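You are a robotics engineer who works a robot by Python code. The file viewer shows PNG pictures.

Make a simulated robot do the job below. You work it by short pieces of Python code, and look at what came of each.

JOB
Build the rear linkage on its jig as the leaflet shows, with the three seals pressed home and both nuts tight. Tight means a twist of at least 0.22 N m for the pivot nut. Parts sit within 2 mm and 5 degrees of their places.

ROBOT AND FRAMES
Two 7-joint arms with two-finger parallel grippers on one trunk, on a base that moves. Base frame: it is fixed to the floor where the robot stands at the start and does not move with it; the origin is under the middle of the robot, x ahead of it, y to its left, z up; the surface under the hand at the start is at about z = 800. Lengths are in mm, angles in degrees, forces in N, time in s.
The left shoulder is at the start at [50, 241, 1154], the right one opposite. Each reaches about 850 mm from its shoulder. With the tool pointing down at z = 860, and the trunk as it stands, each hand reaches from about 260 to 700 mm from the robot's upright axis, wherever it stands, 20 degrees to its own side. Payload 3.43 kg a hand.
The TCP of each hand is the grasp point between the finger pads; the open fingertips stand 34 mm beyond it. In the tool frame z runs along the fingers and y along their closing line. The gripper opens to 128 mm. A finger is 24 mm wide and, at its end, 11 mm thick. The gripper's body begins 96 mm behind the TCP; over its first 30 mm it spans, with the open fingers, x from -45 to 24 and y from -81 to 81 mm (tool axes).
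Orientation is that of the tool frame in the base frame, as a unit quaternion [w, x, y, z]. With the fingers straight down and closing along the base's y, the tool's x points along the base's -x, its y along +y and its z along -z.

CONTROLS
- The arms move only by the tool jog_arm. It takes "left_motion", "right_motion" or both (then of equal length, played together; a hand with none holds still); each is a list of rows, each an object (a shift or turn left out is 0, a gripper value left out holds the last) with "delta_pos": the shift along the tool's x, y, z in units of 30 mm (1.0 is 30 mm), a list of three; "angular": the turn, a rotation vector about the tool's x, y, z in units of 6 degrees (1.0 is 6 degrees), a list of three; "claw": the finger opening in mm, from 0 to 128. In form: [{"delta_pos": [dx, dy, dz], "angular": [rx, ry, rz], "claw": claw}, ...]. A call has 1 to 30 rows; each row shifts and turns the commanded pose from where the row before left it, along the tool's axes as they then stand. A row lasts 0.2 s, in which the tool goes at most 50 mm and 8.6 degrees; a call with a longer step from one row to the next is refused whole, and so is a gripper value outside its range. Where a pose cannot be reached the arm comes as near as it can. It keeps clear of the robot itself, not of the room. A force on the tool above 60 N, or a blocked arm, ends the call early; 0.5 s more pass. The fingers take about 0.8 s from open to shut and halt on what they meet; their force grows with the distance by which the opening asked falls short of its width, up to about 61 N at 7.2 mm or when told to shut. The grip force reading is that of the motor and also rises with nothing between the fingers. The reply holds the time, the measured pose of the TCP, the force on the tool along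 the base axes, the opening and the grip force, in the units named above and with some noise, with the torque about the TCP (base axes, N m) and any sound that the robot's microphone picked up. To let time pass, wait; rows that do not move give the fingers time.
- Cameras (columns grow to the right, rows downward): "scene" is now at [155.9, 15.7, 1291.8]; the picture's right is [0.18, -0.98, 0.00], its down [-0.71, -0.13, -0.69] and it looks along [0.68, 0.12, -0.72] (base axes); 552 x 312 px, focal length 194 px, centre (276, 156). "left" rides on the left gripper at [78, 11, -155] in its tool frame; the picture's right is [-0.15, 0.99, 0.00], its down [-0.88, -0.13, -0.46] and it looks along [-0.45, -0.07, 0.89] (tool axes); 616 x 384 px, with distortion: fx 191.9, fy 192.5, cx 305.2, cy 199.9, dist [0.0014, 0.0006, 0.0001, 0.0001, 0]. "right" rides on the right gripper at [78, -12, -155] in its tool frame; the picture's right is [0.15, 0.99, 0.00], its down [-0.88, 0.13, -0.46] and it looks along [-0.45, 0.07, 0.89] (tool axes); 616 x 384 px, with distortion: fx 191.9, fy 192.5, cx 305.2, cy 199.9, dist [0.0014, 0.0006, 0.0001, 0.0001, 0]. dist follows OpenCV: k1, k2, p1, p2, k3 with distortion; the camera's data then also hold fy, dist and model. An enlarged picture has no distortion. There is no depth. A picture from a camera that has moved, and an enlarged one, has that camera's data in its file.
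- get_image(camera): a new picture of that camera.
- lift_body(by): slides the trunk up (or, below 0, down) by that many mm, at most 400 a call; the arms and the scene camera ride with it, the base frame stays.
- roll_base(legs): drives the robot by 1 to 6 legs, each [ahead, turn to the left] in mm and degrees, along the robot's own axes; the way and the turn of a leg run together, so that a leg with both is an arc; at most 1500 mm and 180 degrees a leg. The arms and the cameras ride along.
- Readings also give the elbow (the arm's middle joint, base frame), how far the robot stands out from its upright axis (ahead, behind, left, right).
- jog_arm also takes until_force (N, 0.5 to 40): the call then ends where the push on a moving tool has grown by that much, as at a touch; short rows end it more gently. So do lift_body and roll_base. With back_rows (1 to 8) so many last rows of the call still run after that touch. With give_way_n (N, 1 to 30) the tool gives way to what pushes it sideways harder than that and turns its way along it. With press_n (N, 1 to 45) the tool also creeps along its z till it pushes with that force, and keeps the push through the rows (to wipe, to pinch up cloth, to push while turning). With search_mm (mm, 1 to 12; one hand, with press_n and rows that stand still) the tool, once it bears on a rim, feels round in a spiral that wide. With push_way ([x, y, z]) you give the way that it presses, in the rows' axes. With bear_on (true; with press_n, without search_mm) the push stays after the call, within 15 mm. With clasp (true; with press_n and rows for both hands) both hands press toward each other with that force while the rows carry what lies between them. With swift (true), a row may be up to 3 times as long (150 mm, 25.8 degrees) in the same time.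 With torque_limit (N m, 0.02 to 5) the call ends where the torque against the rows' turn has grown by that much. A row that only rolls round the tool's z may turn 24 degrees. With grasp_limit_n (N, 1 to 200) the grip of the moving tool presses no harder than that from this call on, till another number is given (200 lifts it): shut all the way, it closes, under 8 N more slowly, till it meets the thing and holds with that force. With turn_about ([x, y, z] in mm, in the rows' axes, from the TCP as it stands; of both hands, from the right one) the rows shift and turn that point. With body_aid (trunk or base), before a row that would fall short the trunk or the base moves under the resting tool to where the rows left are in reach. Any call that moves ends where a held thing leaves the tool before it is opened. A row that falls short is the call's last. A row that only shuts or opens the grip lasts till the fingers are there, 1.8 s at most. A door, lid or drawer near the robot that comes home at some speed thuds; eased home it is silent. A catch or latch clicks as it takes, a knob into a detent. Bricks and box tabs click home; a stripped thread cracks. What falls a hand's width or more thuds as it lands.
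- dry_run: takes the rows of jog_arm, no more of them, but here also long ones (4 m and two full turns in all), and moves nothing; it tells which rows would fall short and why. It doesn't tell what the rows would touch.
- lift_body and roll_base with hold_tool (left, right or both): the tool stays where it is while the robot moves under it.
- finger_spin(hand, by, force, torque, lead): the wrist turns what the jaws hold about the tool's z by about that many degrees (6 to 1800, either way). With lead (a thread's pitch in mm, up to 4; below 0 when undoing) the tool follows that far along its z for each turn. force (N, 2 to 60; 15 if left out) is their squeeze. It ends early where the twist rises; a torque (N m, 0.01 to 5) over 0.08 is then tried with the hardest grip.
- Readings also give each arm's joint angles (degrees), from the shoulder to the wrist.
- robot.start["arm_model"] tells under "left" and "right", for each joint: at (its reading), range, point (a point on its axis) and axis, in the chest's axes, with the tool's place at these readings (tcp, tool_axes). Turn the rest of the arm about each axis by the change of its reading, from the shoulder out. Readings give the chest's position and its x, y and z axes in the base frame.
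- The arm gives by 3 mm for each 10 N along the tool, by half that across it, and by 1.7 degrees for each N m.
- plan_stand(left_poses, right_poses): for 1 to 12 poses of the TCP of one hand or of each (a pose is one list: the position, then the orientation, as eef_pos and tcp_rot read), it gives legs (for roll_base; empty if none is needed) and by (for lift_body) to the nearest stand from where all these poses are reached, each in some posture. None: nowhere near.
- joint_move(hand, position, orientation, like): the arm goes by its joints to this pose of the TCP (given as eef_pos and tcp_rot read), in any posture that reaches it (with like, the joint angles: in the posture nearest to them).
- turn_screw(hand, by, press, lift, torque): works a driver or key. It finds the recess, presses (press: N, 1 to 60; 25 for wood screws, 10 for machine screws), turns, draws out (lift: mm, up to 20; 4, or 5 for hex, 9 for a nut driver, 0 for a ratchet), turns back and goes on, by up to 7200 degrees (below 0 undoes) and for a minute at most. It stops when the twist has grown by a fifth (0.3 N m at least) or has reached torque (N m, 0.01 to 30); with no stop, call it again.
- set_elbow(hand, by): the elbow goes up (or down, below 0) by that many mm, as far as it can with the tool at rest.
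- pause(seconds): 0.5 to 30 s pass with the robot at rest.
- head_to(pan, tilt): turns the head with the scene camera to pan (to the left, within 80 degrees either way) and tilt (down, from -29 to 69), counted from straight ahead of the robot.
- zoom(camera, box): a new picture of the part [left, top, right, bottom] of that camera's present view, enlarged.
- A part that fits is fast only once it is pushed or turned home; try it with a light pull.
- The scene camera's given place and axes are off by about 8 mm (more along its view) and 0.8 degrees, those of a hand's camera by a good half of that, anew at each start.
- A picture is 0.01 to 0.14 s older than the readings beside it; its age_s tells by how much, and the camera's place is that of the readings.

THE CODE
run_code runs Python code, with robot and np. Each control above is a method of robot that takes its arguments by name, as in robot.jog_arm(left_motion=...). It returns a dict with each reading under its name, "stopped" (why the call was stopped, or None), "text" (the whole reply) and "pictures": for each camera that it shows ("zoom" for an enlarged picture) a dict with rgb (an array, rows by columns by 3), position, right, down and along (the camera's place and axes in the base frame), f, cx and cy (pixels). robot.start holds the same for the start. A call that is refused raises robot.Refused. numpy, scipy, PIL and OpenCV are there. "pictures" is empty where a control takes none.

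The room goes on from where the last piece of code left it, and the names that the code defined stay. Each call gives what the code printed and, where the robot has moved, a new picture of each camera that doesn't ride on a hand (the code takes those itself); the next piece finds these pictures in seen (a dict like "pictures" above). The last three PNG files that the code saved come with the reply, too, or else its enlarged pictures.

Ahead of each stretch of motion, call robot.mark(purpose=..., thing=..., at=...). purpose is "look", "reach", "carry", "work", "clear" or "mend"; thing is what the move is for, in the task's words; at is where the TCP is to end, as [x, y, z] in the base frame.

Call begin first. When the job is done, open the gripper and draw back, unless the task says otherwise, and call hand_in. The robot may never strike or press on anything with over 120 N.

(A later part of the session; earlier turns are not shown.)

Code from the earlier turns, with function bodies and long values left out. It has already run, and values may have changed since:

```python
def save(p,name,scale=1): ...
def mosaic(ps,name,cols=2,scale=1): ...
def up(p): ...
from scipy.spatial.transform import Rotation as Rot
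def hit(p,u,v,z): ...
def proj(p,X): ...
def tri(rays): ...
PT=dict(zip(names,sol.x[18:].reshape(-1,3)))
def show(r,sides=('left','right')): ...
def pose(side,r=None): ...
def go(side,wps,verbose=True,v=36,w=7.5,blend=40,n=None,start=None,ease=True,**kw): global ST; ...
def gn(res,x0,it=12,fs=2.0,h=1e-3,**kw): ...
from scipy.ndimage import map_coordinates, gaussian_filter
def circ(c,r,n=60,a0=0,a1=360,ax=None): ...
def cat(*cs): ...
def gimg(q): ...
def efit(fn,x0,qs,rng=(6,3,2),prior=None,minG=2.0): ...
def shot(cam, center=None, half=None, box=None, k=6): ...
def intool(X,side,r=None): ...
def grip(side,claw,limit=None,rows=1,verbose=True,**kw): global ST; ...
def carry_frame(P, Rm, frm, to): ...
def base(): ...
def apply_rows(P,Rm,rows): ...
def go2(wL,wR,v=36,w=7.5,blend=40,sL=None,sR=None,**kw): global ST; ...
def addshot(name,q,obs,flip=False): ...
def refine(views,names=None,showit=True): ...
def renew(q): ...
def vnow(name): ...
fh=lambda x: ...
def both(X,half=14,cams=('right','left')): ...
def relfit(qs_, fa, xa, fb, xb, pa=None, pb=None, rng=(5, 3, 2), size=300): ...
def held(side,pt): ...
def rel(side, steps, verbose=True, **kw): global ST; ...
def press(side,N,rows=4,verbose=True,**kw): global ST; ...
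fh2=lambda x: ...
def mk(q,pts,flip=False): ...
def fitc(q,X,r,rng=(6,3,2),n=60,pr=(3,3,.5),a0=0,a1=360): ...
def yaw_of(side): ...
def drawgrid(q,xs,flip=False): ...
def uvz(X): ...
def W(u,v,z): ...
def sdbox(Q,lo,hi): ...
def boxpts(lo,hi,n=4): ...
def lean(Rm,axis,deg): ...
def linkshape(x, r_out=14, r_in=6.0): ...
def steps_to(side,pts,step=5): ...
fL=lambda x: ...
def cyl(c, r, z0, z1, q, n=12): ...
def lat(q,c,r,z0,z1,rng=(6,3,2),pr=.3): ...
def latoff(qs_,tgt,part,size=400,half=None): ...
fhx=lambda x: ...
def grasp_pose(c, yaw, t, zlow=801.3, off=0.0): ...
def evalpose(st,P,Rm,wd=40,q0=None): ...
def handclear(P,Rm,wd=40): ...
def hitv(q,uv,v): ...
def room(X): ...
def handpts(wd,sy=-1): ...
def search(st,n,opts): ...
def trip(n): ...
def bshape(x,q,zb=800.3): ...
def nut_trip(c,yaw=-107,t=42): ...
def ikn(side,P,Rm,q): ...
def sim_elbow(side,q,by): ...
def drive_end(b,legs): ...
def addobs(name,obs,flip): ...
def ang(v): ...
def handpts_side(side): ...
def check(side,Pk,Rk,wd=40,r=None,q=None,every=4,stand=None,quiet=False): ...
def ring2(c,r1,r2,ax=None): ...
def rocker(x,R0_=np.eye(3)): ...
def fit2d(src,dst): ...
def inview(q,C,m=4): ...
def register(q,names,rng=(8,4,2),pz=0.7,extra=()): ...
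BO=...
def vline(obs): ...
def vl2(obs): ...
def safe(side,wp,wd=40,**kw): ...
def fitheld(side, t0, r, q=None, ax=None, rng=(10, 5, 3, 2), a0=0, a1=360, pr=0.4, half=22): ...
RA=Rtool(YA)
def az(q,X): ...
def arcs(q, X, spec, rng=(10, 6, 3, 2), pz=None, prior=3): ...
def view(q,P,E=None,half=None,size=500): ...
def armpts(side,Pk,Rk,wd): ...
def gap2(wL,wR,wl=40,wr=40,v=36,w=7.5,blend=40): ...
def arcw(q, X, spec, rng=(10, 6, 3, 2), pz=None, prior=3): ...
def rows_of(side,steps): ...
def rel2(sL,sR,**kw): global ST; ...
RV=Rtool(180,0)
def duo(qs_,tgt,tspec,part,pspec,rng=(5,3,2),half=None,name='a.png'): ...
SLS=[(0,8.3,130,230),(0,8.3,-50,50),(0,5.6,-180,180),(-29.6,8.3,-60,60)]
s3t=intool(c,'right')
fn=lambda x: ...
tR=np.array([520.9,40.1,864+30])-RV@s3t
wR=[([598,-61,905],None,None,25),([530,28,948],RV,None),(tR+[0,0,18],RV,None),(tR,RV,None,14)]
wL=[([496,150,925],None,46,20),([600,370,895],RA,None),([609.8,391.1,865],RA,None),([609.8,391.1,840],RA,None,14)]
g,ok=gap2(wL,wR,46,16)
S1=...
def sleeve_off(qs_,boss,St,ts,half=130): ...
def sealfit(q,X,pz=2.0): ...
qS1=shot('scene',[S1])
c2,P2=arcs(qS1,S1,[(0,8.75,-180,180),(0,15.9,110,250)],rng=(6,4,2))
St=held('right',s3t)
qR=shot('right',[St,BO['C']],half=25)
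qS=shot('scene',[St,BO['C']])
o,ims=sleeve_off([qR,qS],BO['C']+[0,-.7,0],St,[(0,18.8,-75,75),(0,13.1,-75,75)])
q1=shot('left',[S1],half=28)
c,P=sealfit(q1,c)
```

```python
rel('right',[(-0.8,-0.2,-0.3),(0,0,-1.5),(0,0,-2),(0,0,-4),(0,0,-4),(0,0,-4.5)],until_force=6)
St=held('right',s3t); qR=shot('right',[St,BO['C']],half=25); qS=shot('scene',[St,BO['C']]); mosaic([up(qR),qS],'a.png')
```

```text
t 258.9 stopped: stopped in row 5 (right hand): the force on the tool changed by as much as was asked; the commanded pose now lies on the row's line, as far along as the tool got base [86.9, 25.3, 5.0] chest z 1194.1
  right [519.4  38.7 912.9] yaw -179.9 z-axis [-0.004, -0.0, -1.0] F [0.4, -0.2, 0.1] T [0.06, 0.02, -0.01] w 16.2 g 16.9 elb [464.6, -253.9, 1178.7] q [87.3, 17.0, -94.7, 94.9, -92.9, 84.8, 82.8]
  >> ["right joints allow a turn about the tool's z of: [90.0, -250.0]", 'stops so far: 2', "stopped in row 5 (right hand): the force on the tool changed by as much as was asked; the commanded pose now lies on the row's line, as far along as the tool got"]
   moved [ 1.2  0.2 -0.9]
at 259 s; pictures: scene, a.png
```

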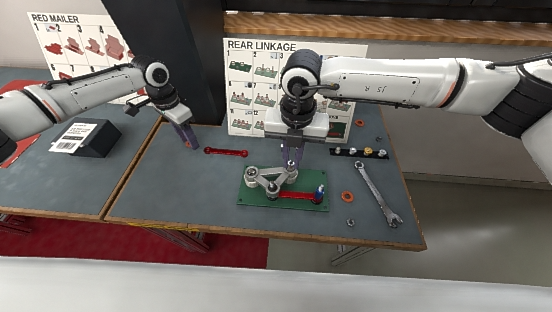

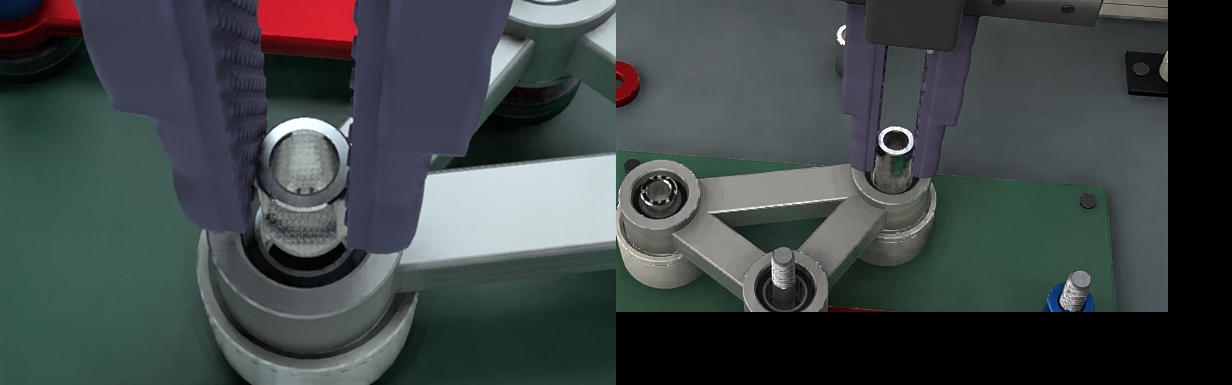

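```python
mosaic([view(qR,[St-[0,0,15]],half=120,size=750),view(qS,[St-[0,0,15]],half=65,size=750)],'a.png')
o,ims=sleeve_off([qR,qS],BO['C']+[-1,-1,0],St,[(0,18.8,-75,75),(0,13.1,-75,75)])
mosaic(ims,'b.png')
```

```text
right az 11 [520.78  38.8  861.29] n 58 med 0.27
right az 11 [519.97  38.89 887.4 ] n 99 med 0.78
   [-0.81  0.09 26.11]
scene az 179 [520.73  38.45 861.29] n 60 med 0.05
scene az 179 [521.    38.25 887.4 ] n 112 med 0.25
   [ 0.28 -0.2  26.11]
offset (array([-0.39, -0.01, 27.08]), [0.1785898380510121, 0.17858983805101183])
at 259 s; pictures: a.png, b.png
```

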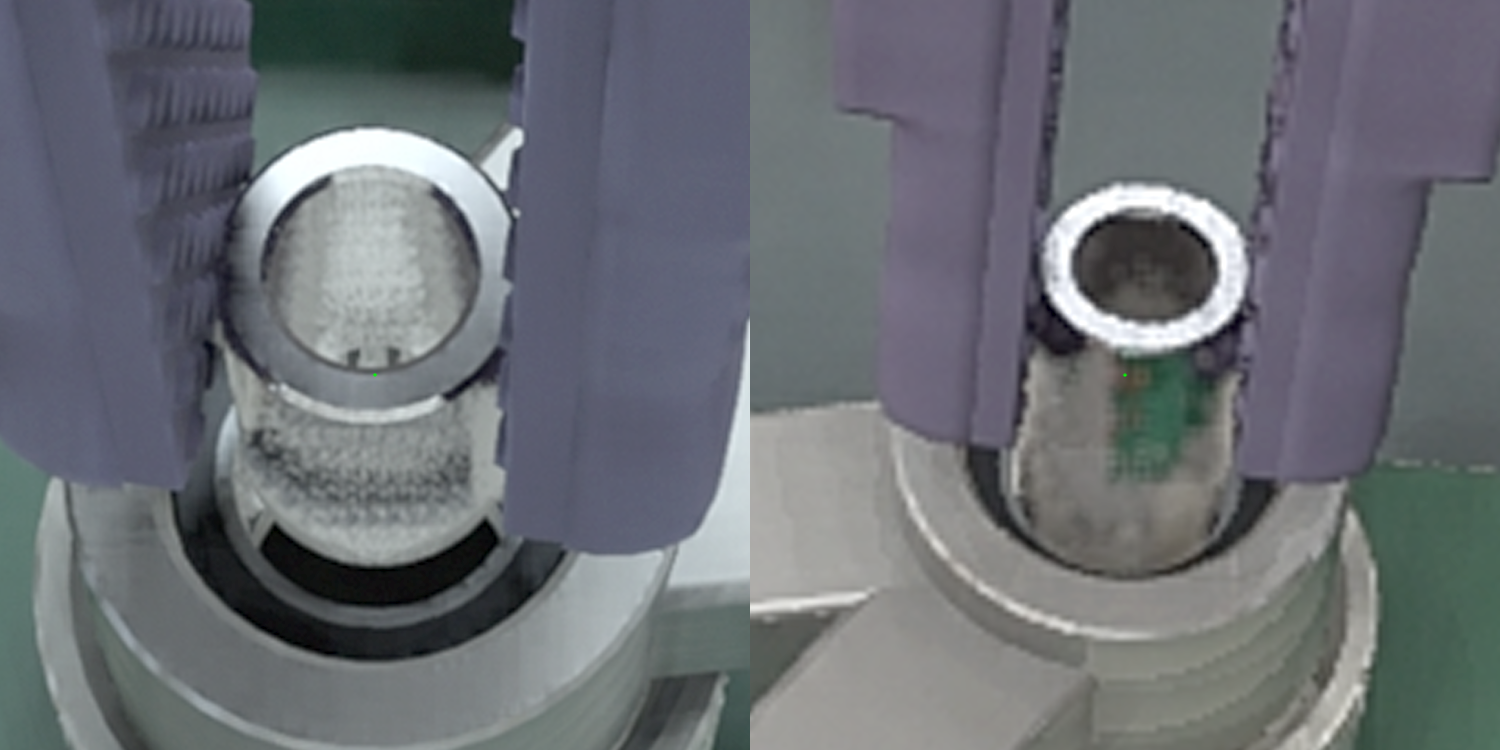

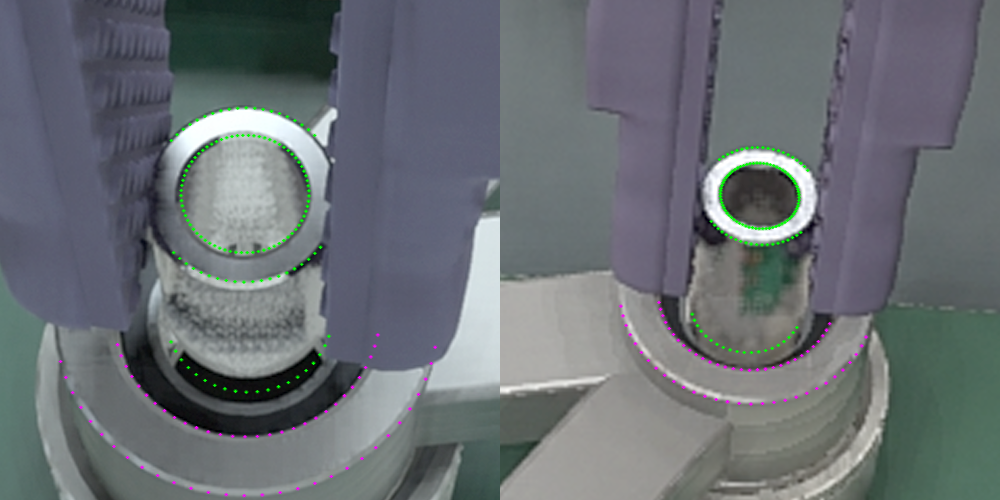

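```python
def regto(q,boss,ts,guess):
    ca,Pa=arcs(q,guess,ts,rng=(8,5,3,2)); n=dict(q); n['position']=q['position']-(ca-boss); return n
TS=[(0,18.8,-75,75),(0,13.1,-75,75)]
def sl_model(x,q):
    ax=Rot.from_rotvec(np.radians([x[3],x[4],0])).as_matrix(); c=np.array(x[:3]); a=az(q,c)
    return cat(circ(c,5.55,50,ax=ax),circ(c-0.3*ax[:,2],8.3,20,a+130,a+230,ax=ax),circ(c-0.5*ax[:,2],8.4,16,a-40,a+40,ax=ax),circ(c-29.6*ax[:,2],8.35,30,a-60,a+60,ax=ax))
def efitm(fn,x0,qs,rng,prior):
    # like efit, with a model that depends on the camera
    x=np.array(x0,float); xp=x.copy()
    for R_ in rng:
        tg=[]
        for q in qs:
            P,T=fn(x,q); uv=proj(q,P); t=proj(q,P+0.1*T)-uv; t/=np.linalg.norm(t,axis=1)[:,None]; nn=np.stack([-t[:,1],t[:,0]],1)
            s=np.arange(-R_-1,R_+1.01,.25); G=gimg(q); prof=0
            for o in (-1.5,0,1.5):
                pts=uv[:,None]+s[None,:,None]*nn[:,None]+o*t[:,None]-.5
                prof=prof+np.stack([map_coordinates(G[...,c],[pts[...,1],pts[...,0]],order=1,mode='nearest') for c in range(3)],-1)/3
            gr=np.linalg.norm(prof[:,8:]-prof[:,:-8],axis=2)/2; ss=s[4:-4]
            k=(gr*np.exp(-.5*(ss/(R_*1.2))**2)).argmax(1); gm=gr[np.arange(len(k)),k]; ok=(gm>2)&(k>0)&(k<len(ss)-1)
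            tg.append((uv+ss[k][:,None]*nn,nn,ok*np.minimum(1,np.sqrt(gm/8))))
        res=lambda x:np.concatenate([((proj(q,fn(x,q)[0])-e)*nn).sum(1)*w for q,(e,nn,w) in zip(qs,tg)]+[(x-xp)/np.array(prior,float)])
        so=gn(res,x,fs=0.6); x=so.x
    efit.info='n %d med %.2f'%(sum((t[2]>0).sum() for t in tg),np.median(np.abs(so.fun[so.fun!=0]))); return x
def sleeve3d(qs_,boss,guess,x0,rng=(6,4,3,2)):
    qq=[regto(q,boss,TS,guess) for q in qs_]
    x=efitm(sl_model,x0,qq,rng,[2,2,2,1,4]); ax=Rot.from_rotvec(np.radians([x[3],x[4],0])).as_matrix()
    print('top',x[:3]-boss,'tilt',x[3:],'foot',x[:3]-30*ax[:,2]-boss,efit.info)
    mosaic([view(q,sl_model(x,q)[0],None,120 if q['cam']!='scene' else 65,600) for q in qq],'a.png'); return x
x=sleeve3d([qR,qS],BO['C'],BO['C']+[0,-1,0],[*(BO['C']+[-.4,0,27.1]),0,5])
```

```text
right az 11 [520.79  38.8  861.29] n 58 med 0.26
scene az 179 [520.73  38.45 861.29] n 60 med 0.01
top [-0.26 -0.05 26.93] tilt [-0.25  3.78] foot [-2.24 -0.18 -3.01] n 204 med 0.31
at 259 s; pictures: a.png
```

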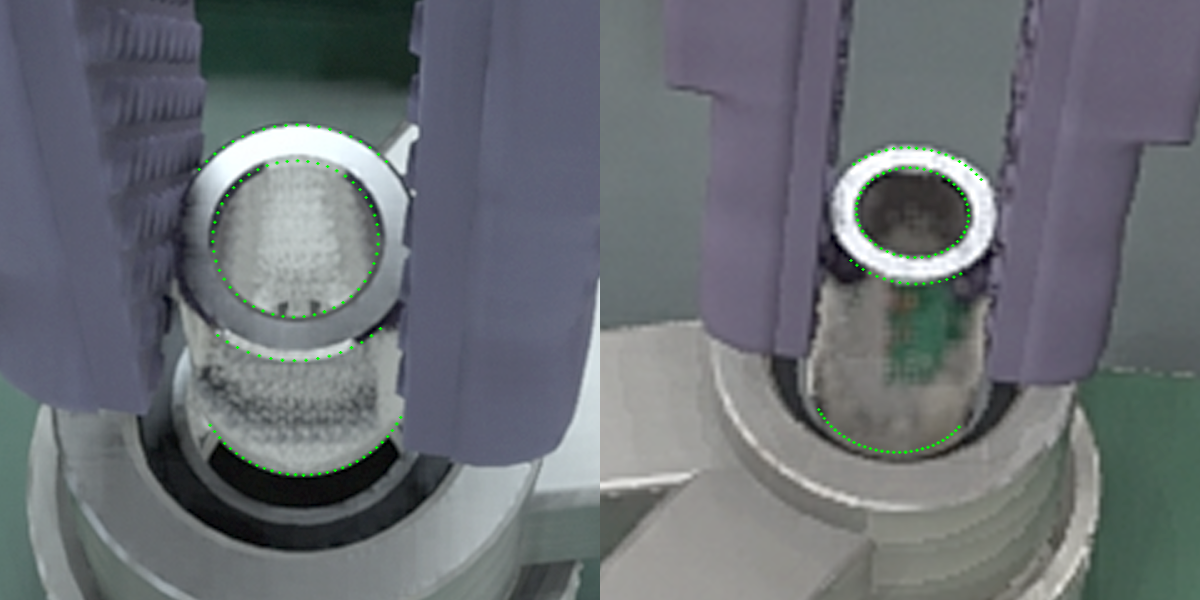

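```python
robot.mark(purpose='mend',thing='sleeve',at=[517.7,38.7,912.9])
Rm=pose('right')[1]
ST=robot.jog_arm(right_motion=[dict(delta_pos=(Rm.T@np.array([0.1,0.05,0])/30).tolist(),angular=[0,2.1/6,0])]*2,turn_about=[float(v) for v in s3t]); show(ST,('right',))
St=held('right',s3t); qR=shot('right',[St,BO['C']],half=25); qS=shot('scene',[St,BO['C']])
x=sleeve3d([qR,qS],BO['C'],BO['C']+[-0.5,-1,0],[*(BO['C']+[0,0,27.1]),0,0],rng=(10,6,4,3,2))
```

```text
t 259.9 stopped: None base [86.9, 25.3, 5.0] chest z 1194.2
  right [517.1  37.8 913.7] yaw -179.9 z-axis [0.07, 0.002, -0.998] F [-0.1, -0.3, 0.2] T [0.01, 0.02, 0.01] w 16.2 g 17.2 elb [463.1, -258.2, 1183.2] q [88.0, 17.7, -95.8, 99.3, -97.0, 83.7, 87.1]
  >> ["right joints allow a turn about the tool's z of: [80.0, -260.0]", 'stops so far: 2']
right az 12 [520.71  38.23 861.29] n 51 med 0.31
scene az 179 [520.76  38.37 861.29] n 60 med 0.01
top [-1.88 -0.44 24.58] tilt [-0.23 -1.13] foot [-1.29 -0.56 -5.41] n 194 med 0.70
at 260 s; pictures: scene, a.png
```

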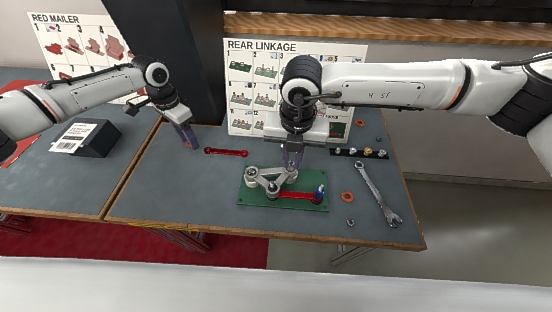

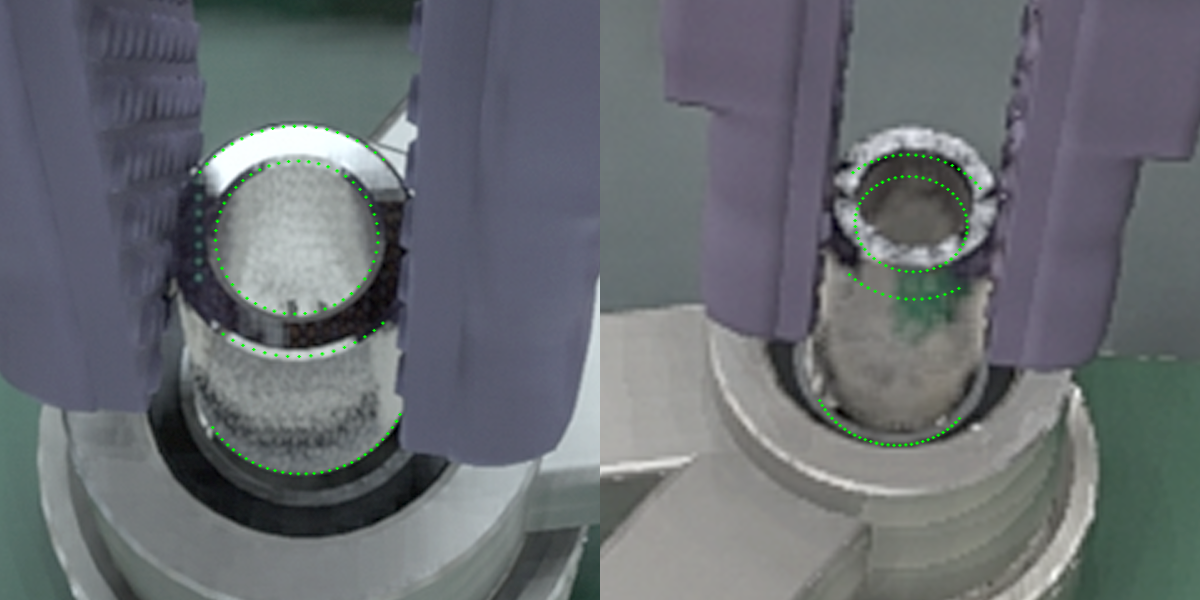

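```python
x=sleeve3d([qR,qS],BO['C'],BO['C']+[-0.2,-1.3,0],[*(BO['C']+[0,-.4,27.4]),0,0],rng=(4,3,2))
qq=[regto(q,BO['C'],TS,BO['C']+[-0.2,-1.3,0]) for q in (qR,qS)]
ims=[]
for q in qq:
    c,P=arcs(q,BO['C']-[0,0,4.6],[(0,9.9,-70,70),(0,8.6,-70,70)],rng=(3,2)); print('bearing',c-BO['C']); ims.append(view(q,P,None,70 if q['cam']!='scene' else 40,600))
mosaic(ims,'b.png')
```

```text
right az 12 [520.71  38.23 861.29] n 51 med 0.31
scene az 179 [520.76  38.37 861.29] n 60 med 0.01
top [-0.62 -0.41 27.73] tilt [ 0.03 -0.25] foot [-0.48 -0.4  -2.27] n 219 med 0.30
right az 12 [520.71  38.23 861.29] n 51 med 0.31
scene az 179 [520.76  38.37 861.29] n 60 med 0.01
right az 12 [520.46  39.74 856.69] n 47 med 0.19
bearing [-0.27  0.04 -4.6 ]
scene az 179 [519.36  39.52 856.69] n 51 med 0.86
bearing [-1.37 -0.18 -4.6 ]
at 260 s; pictures: a.png, b.png
```

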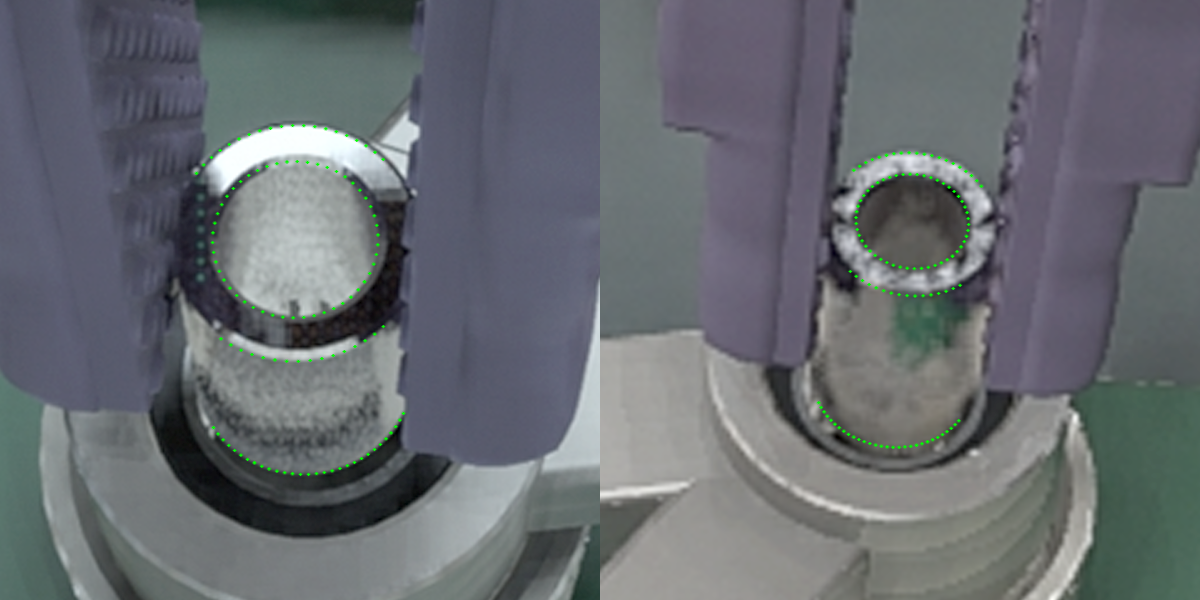

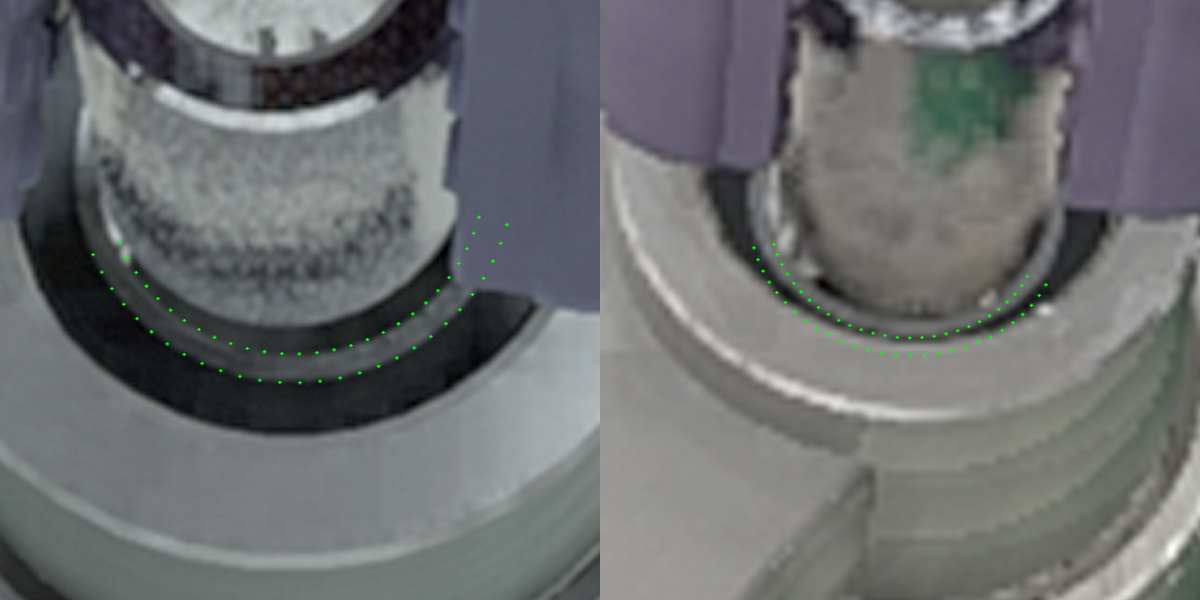

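```python
robot.mark(purpose='carry',thing='sleeve',at=[517.6,38.3,898])
rel('right',[(0.5,0.45,-0.8),(0,0,-1.0)],until_force=4)
St=held('right',s3t); qR=shot('right',[St,BO['C']],half=25); qS=shot('scene',[St,BO['C']])
x=sleeve3d([qR,qS],BO['C'],BO['C']+[-0.2,-1.3,0],[*(BO['C']+[-0.2,0,25.9]),0,0],rng=(4,3,2))
```

```text
t 260.6 stopped: None base [86.9, 25.3, 5.0] chest z 1194.2
  right [517.3  39.2 913.2] yaw -179.9 z-axis [0.07, 0.002, -0.998] F [-0.2, 0.6, 0.1] T [0.0, 0.0, 0.01] w 16.2 g 16.8 elb [461.9, -260.6, 1179.4] q [87.9, 17.6, -95.9, 99.1, -97.1, 83.6, 86.9]
  >> ["right joints allow a turn about the tool's z of: [90.0, -260.0]", 'stops so far: 2']
   moved [ 0.2  1.4 -0.5]
right az 13 [519.74  39.58 861.29] n 51 med 0.46
scene az 179 [520.72  38.49 861.29] n 60 med 0.01
top [ 0.14  0.01 26.41] tilt [-0.15  0.5 ] foot [-0.12 -0.06 -3.59] n 214 med 0.51
at 261 s; pictures: scene, a.png
```

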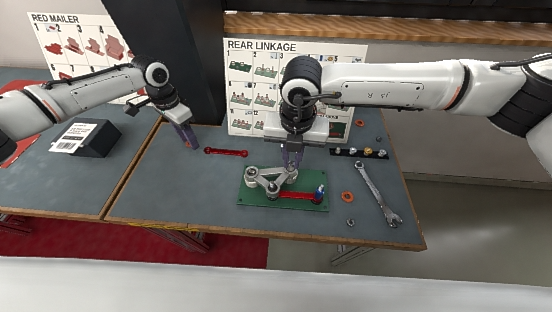

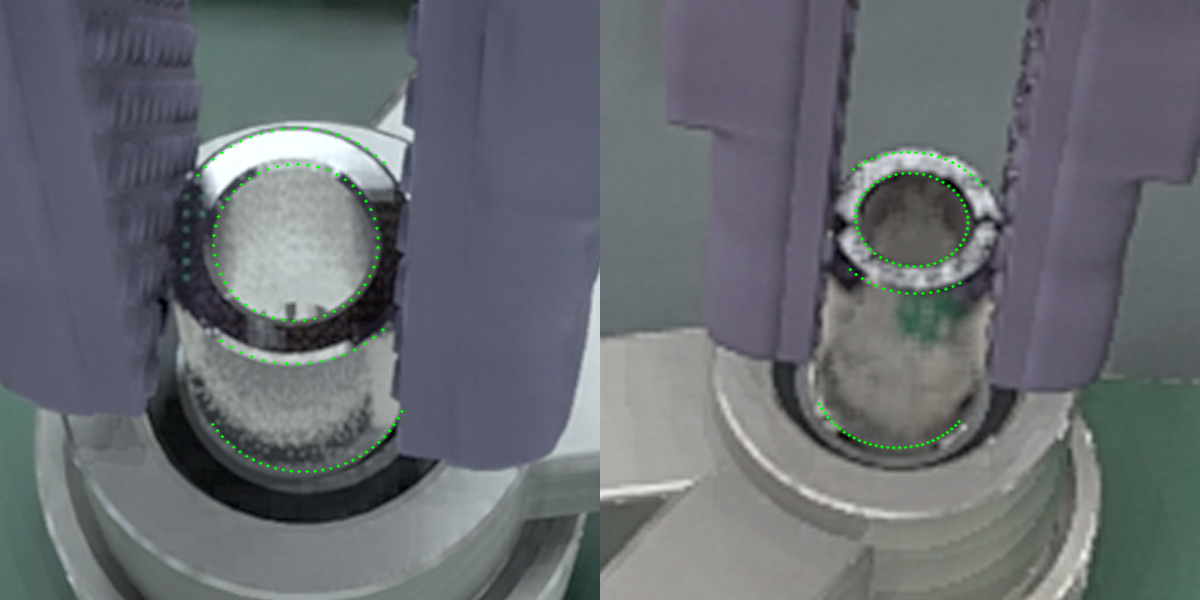

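```python
rel('right',[(0,0,-1),(0,0,-1),(0,0,-1.5),(0,0,-3),(0,0,-4),(0,0,-4)],until_force=5)
St=held('right',s3t); qR=shot('right',[St,BO['C']],half=25); qS=shot('scene',[St,BO['C']]); mosaic([up(qR),qS],'a.png')
```

```text
t 262.1 stopped: None base [86.9, 25.3, 5.0] chest z 1194.2
  right [518.9  37.5 897.9] yaw -179.9 z-axis [0.07, 0.002, -0.998] F [0.2, -0.4, -0.5] T [-0.02, -0.02, 0.0] w 16.2 g 16.6 elb [464.8, -256.9, 1171.0] q [86.5, 17.5, -96.9, 98.6, -98.7, 82.3, 86.9]
  >> ["right joints allow a turn about the tool's z of: [100.0, -260.0]", 'stops so far: 2']
   moved [  1.6  -1.7 -15.3]
at 262 s; pictures: scene, a.png
```

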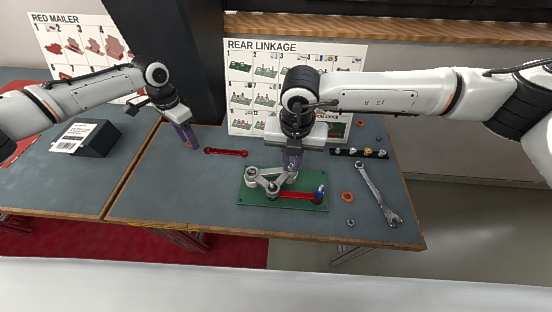

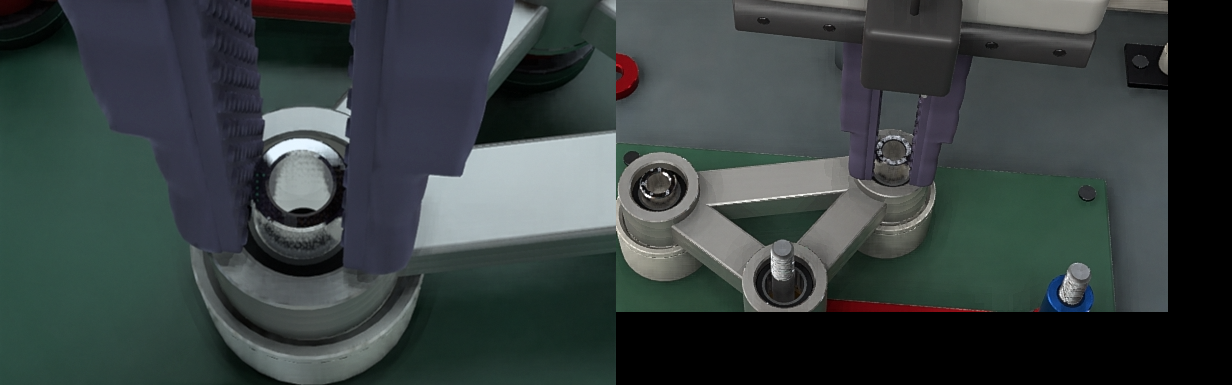

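```python
robot.mark(purpose='clear',thing='sleeve',at=[518.9,37.5,898])
ST=robot.jog_arm(left_motion=[dict(claw=0)],right_motion=[dict(claw=33)],grasp_limit_n=16); show(ST)
qR=shot('right',[St,BO['C']],half=25); q1=shot('left',[S1],half=28)
c,P=arcs(q1,held('left',[-0.4,0,30.4]),[(0,8.75,-180,180),(0,15.9,130,230),(-1.2,16,-50,50),(-6,8.75,140,220)],rng=(8,4,2),pz=1.0); se1t=intool(c,'left'); print(se1t)
mosaic([up(qR),view(q1,P,half=190)],'a.png')
SL2=np.array([624.5,68.2,830.3])
wp=[([522,40,925],None,None,20),([600,62,915],RV,None),([624.5,68.2,890],RV,None),([624.5,68.2,853],RV,None,14)]
safe('right',wp,wd=33)
```

```text
t 263.9 stopped: None base [86.9, 25.3, 5.0] chest z 1194.2
  left [608.6 391.7 836.8] yaw -29.7 z-axis [-0.002, 0.001, -1.0] F [-1.4, 0.4, -0.5] T [-0.03, -0.03, 0.02] w 30.8 g 15.1 elb [328.3, 486.6, 1134.3] q [74.9, 43.1, -87.4, 70.2, 82.3, -79.1, -6.9]
  right [518.9  37.4 897.9] yaw -179.9 z-axis [0.07, 0.002, -0.998] F [-0.5, -0.8, 1.2] T [0.06, 0.01, -0.01] w 33.1 g 0.1 elb [464.8, -256.9, 1171.0] q [86.5, 17.5, -96.9, 98.6, -98.7, 82.3, 86.9]
  >> ["left joints allow a turn about the tool's z of: [160.0, -180.0]", "right joints allow a turn about the tool's z of: [100.0, -260.0]", 'stops so far: 2']
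left az 140 [609.05 391.57 808.21] n 128 med 0.30
[-0.52  0.12 28.59]
  near: {('fing', 'bench'): (23.0, 8)} q [ 81.   3. -96.  57. -94.  80.  60.]
  dry: every row is in reach 9
at 264 s; pictures: scene, a.png
```

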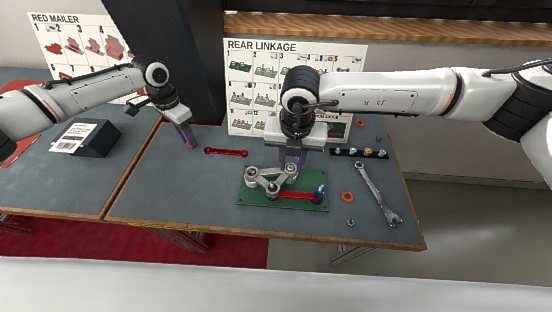

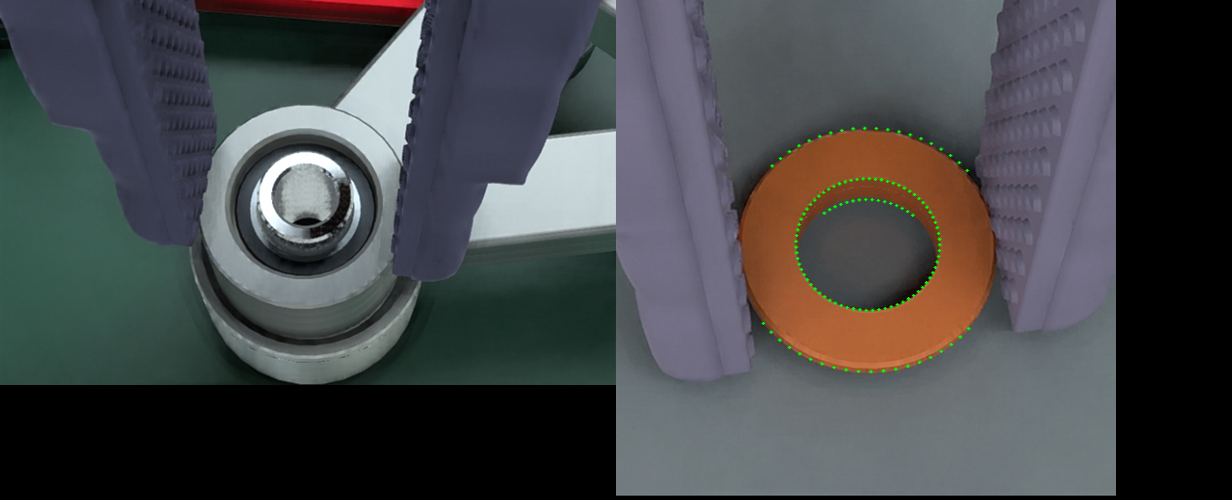

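```python
robot.mark(purpose='reach',thing='sleeve',at=[624.5,68.2,853])
go('right',wp)
q3=shot('right',[SL2,SL2-[0,0,30]],half=22)
c,P=arcs(q3,SL2,SLS,rng=(12,6,3,2)); print(intool(c,'right')); mosaic([view(q3,P,half=160)],'a.png',1)
```

```text
t 265.9 stopped: None base [86.9, 25.3, 5.0] chest z 1194.2
  right [623.   68.7 852.5] yaw -180.0 z-axis [0.004, -0.002, -1.0] F [0.7, -0.4, 0.3] T [0.0, 0.0, 0.03] w 33.1 g 0.0 elb [462.5, -179.9, 1146.1] q [81.0, 3.0, -96.1, 58.4, -94.6, 79.7, 61.1]
  >> ["right joints allow a turn about the tool's z of: [110.0, -230.0]", 'stops so far: 2']
   err [-1.5  0.5 -0.5] [-0.11 -0.23  0.  ]
right az 11 [625.62  68.22 830.3 ] n 121 med 0.39
[ 2.53  0.43 22.21]
at 266 s; pictures: scene, a.png
```

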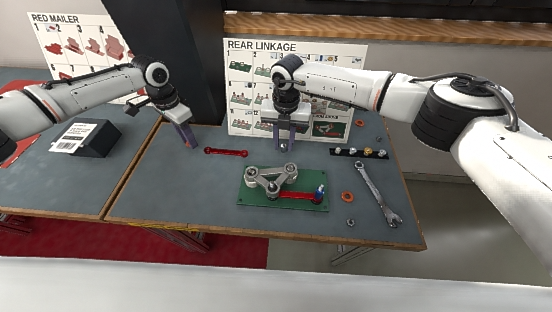

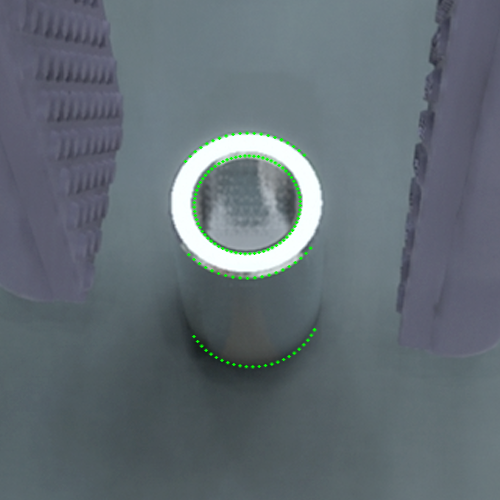

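```python
grip('right',0,32)
q3=shot('right',[SL2,SL2-[0,0,30]],half=22)
c,P=arcs(q3,[*held('right',[2.4,0,22.2])[:2],830.3],SLS,rng=(6,3,2)); s2t=intool(c,'right'); print(s2t)
tR=np.array([453.8,80.8,892+30+5])-RV@s2t; print(tR)
wp=[([620,69,915],None,None,25),([490,79,968],RV,None),(tR+[0,0,12],RV,None),(tR,RV,None,14)]
if safe('right',wp,wd=17):
    robot.mark(purpose='carry',thing='sleeve',at=tR.round(1).tolist())
    go('right',wp)
    St=held('right',s2t); print(St)
    qR=shot('right',[St,BO['B']],half=25); qS=shot('scene',[St,BO['B']])
    P=cat(circ(St,8.3),circ(St-[0,0,30],8.3))[0]; E=cat(circ(BO['B'],18.9),circ(BO['B'],14),circ(PT['boltL'],3.8))[0]
    mosaic([view(qR,P,E,200,600),view(qS,P,E,130,600)],'a.png',2)
```

```text
t 267.1 stopped: None base [86.9, 25.3, 5.0] chest z 1194.2
  right [623.   68.7 852.5] yaw -180.0 z-axis [0.004, -0.002, -1.0] F [-1.0, 0.3, 0.1] T [0.0, 0.0, 0.01] w 16.2 g 28.9 elb [462.5, -179.9, 1146.1] q [81.0, 3.0, -96.1, 58.4, -94.6, 79.7, 61.1]
  >> ["right joints allow a turn about the tool's z of: [110.0, -230.0]", 'stops so far: 2']
right az 11 [624.97  68.9  830.3 ] n 117 med 0.68
[ 1.88 -0.25 22.21]
[451.92  80.55 949.21]
  near: {} q [ 90.  10. -92. 102. -90.  88.  97.]
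  dry: every row is in reach 10
t 269.6 stopped: None base [86.9, 25.3, 5.0] chest z 1194.2
  right [452.5  80.1 950.6] yaw 179.9 z-axis [-0.004, -0.004, -1.0] F [-0.5, -0.3, -0.2] T [-0.05, 0.02, 0.02] w 16.2 g 29.1 elb [463.9, -219.8, 1194.1] q [90.1, 10.3, -91.5, 101.8, -90.1, 88.7, 96.3]
  >> ["right joints allow a turn about the tool's z of: [70.0, -260.0]", 'stops so far: 2']
   err [ 0.58 -0.45  1.39] [-0.23  0.23 -0.11]
[454.3   80.25 928.38]
at 270 s; pictures: scene, a.png
```

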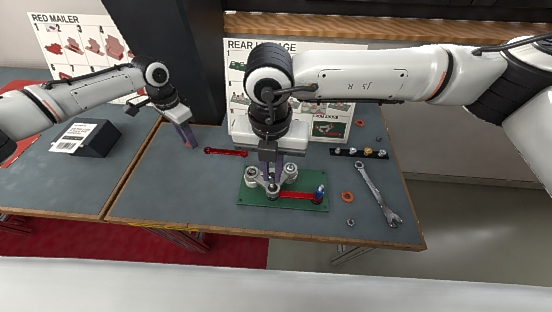

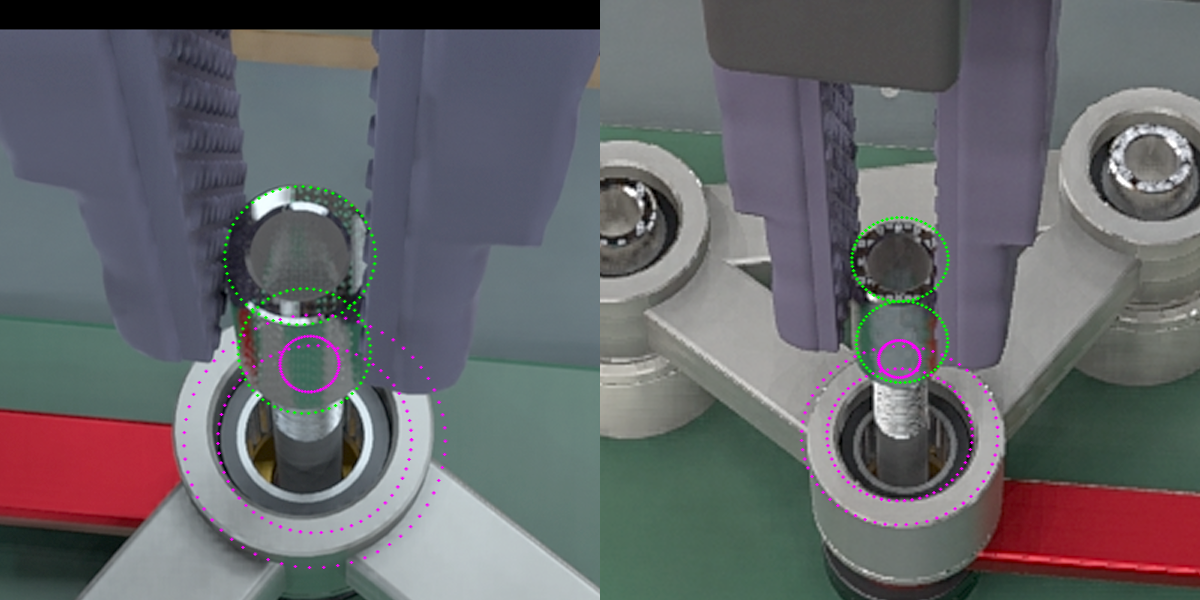

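```python
TS=[(0,18.8,-90,90),(0,13.1,-75,75)]
g=hit(qR,*proj(qR,[BO['B']])[0],861.5)
qq=[regto(qR,BO['B'],TS,BO['B']+[-1.5,-1.2,0]),regto(qS,BO['B'],TS,BO['B']+[0,-0.5,0])]
x=efitm(sl_model,[454.3,80.8,927,0,0],qq,(6,4,3,2),[2,2,2,.5,.5]); print(x[:3]-BO['B'],x[3:],efit.info)
ims=[]
for q in qq:
    cc,nn,r,Pb=lat(q,BO['B'],5,868,884); print(q['cam'],'bolt',cc-BO['B'][:2],r,efit.info)
    c,Pr=arcs(q,BO['B']-[0,0,4.6],[(0,9.9,-90,90),(0,8.6,-90,90)],rng=(3,2)); print('bearing',c-BO['B'])
    ims.append(view(q,sl_model(x,q)[0],np.vstack([Pb,Pr]),200 if q['cam']!='scene' else 120,700))
mosaic(ims,'a.png')
```

```text
right az 11 [452.96  79.6  861.53] n 63 med 0.47
scene az -170 [453.18  79.88 861.53] n 66 med 0.25
[ 0.77  0.34 65.6 ] [0.54 0.57] n 204 med 0.53
right bolt [-0.08  0.4 ] 4.927352203927118 n 16 med 0.17
right az 11 [453.4   80.88 856.93] n 72 med 0.15
bearing [-0.39 -0.2  -4.6 ]
scene bolt [-0.1   0.57] 5.164840822164925 n 24 med 0.02
scene az -171 [452.73  81.25 856.93] n 69 med 0.56
bearing [-1.07  0.17 -4.6 ]
at 270 s; pictures: a.png
```

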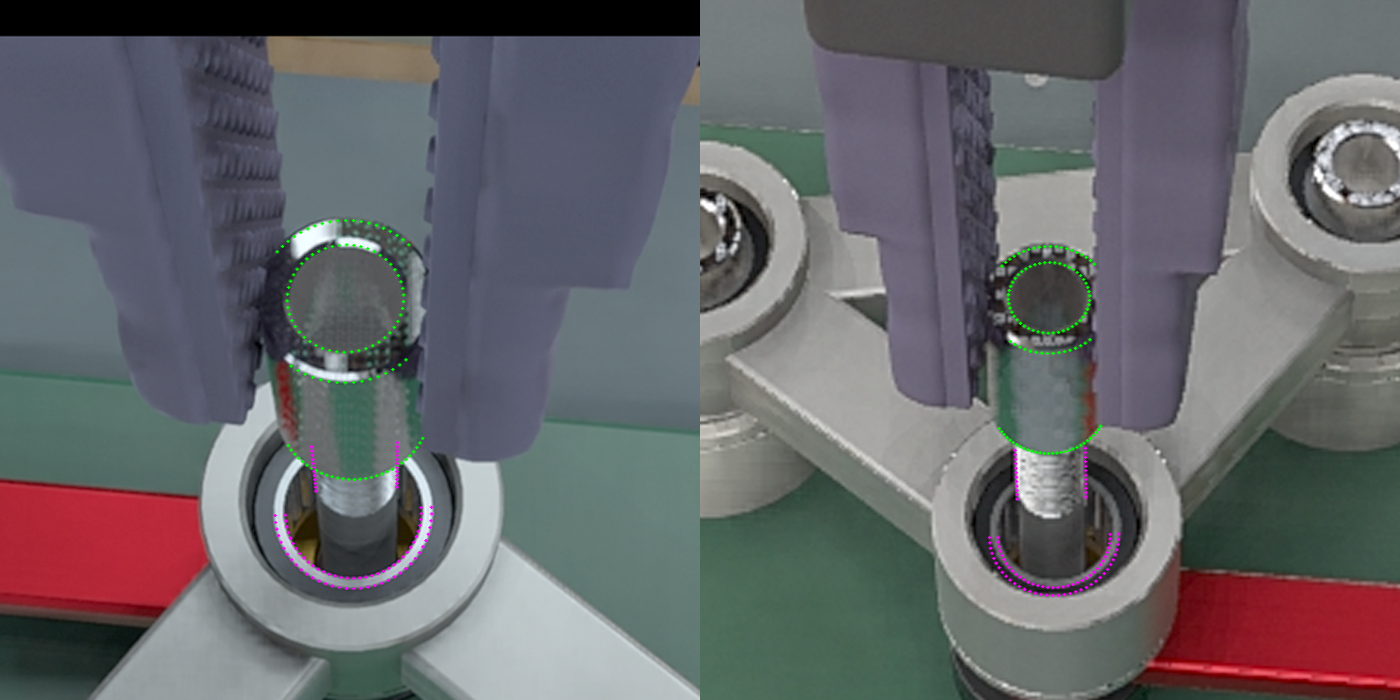

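```python
robot.mark(purpose='carry',thing='sleeve',at=[451.7,80.3,897])
rel('right',[(-0.3,0,-2),(0,0,-2.5),(0,0,-2.5),(0,0,-3)]+[(0,0,-5)]*5+[(0,0,-3)],until_force=5)
St=held('right',s2t); print(St)
qR=shot('right',[St,BO['B']],half=25); qS=shot('scene',[St,BO['B']])
TS=[(0,18.8,-70,70),(0,13.1,-60,60)]
x=sleeve3d([qR,qS],BO['B'],BO['B']+[-0.6,-1,0],[*(BO['B']+[0,0.3,27.6]),0,0],rng=(5,4,3,2))
```

```text
t 272.0 stopped: None base [86.9, 25.3, 5.0] chest z 1194.2
  right [452.7  81.5 911.6] yaw 179.9 z-axis [-0.004, -0.004, -1.0] F [0.0, 0.3, -0.3] T [0.02, 0.02, -0.02] w 16.2 g 29.0 elb [465.1, -220.9, 1175.3] q [86.5, 10.1, -94.9, 101.2, -94.3, 85.5, 96.2]
  >> ["right joints allow a turn about the tool's z of: [70.0, -260.0]", 'stops so far: 2']
   moved [  0.2   1.4 -39. ]
[454.5   81.65 889.38]
right az 12 [453.33  80.54 861.53] n 49 med 0.25
scene az -170 [453.17  79.94 861.53] n 52 med 0.24
top [ 0.61  0.43 26.95] tilt [2.15 1.79] foot [-0.32  1.56 -3.02] n 201 med 0.57
at 272 s; pictures: scene, a.png
```

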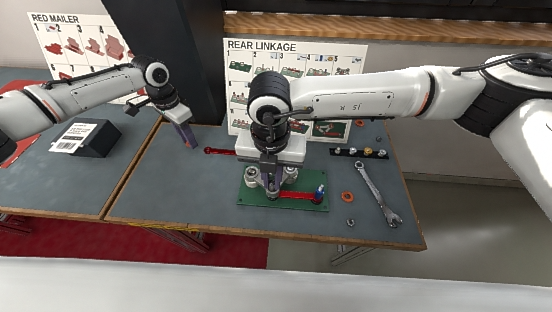

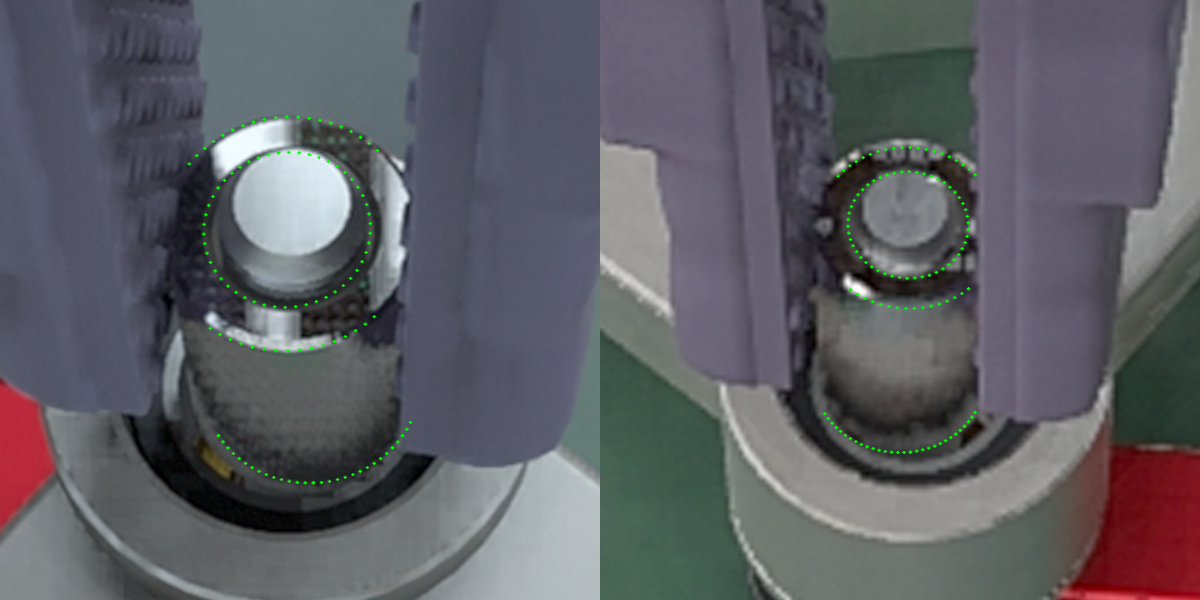

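```python
rel('right',[(-0.4,-0.8,0),(0,0,-1),(0,0,-1),(0,0,-1.5),(0,0,-3),(0,0,-3),(0,0,-3.5)],until_force=7)
St=held('right',s2t); qR=shot('right',[St,BO['B']],half=25); qS=shot('scene',[St,BO['B']]); mosaic([up(qR),qS],'a.png')
```

```text
t 273.7 stopped: None base [86.9, 25.3, 5.0] chest z 1194.2
  right [451.4  79.7 899.3] yaw 179.9 z-axis [-0.004, -0.002, -1.0] F [-0.9, -0.5, -0.6] T [0.01, -0.01, -0.02] w 16.2 g 28.8 elb [467.0, -215.6, 1167.3] q [85.3, 10.1, -96.0, 101.1, -95.7, 84.4, 96.3]
  >> ["right joints allow a turn about the tool's z of: [80.0, -260.0]", 'stops so far: 2']
   moved [ -1.3  -1.8 -12.3]
at 274 s; pictures: scene, a.png
```

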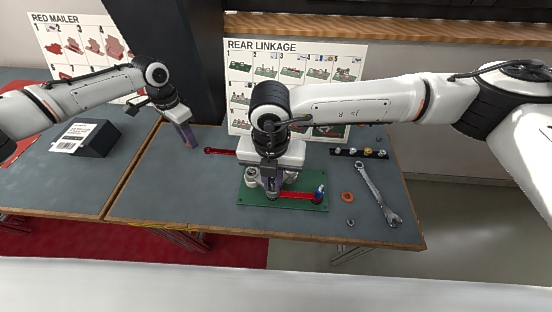

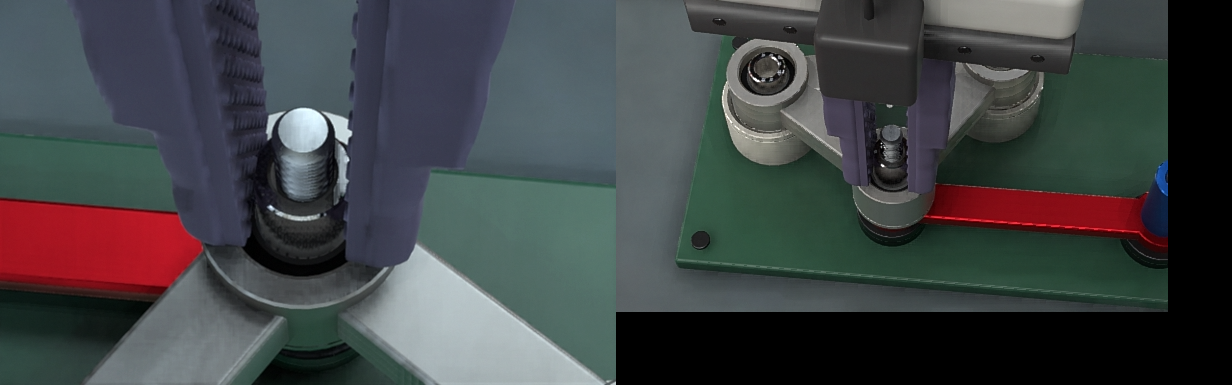

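```python
robot.mark(purpose='clear',thing='sleeve',at=[451.4,79.7,899.3])
grip('right',30)
qR=shot('right',[St,BO['B']],half=25); qS=shot('scene',[BO['A'],BO['C'],BO['B']])
ims=[]
for q,gs in ((qR,[-1,-1,0]),(qS,[-.6,-1,0])):
    ca,Pa=arcs(q,BO['B']+gs,TS,rng=(8,5,3,2)); a=az(q,ca)
    fn=lambda x:cat(circ([ca[0],ca[1],x[0]],5.7,30,a-80,a+80),circ([ca[0],ca[1],x[0]-.4],8.3,30,a-80,a+80))
    z=efit(fn,[864.5],[q],rng=(4,2),prior=[3]); print('sleeve top',z,efit.info); ims.append(view(q,fn(z)[0],Pa,150 if q is qR else 80,600))
mosaic(ims,'a.png'); save(qS,'b.png',2)
```

```text
t 274.5 stopped: None base [86.9, 25.3, 5.0] chest z 1194.2
  right [451.4  79.8 899.3] yaw 179.9 z-axis [-0.004, -0.002, -1.0] F [0.0, -0.3, -0.5] T [0.0, 0.01, 0.01] w 29.9 g 0.2 elb [467.0, -215.6, 1167.3] q [85.3, 10.1, -96.0, 101.1, -95.7, 84.4, 96.3]
  >> ["right joints allow a turn about the tool's z of: [80.0, -260.0]", 'stops so far: 2']
right az 10 [452.89  79.51 861.53] n 48 med 0.99
sleeve top [866.01] n 41 med 0.33
scene az -170 [453.19  80.03 861.53] n 51 med 0.22
sleeve top [863.2] n 52 med 0.57
at 275 s; pictures: scene, a.png, b.png
```

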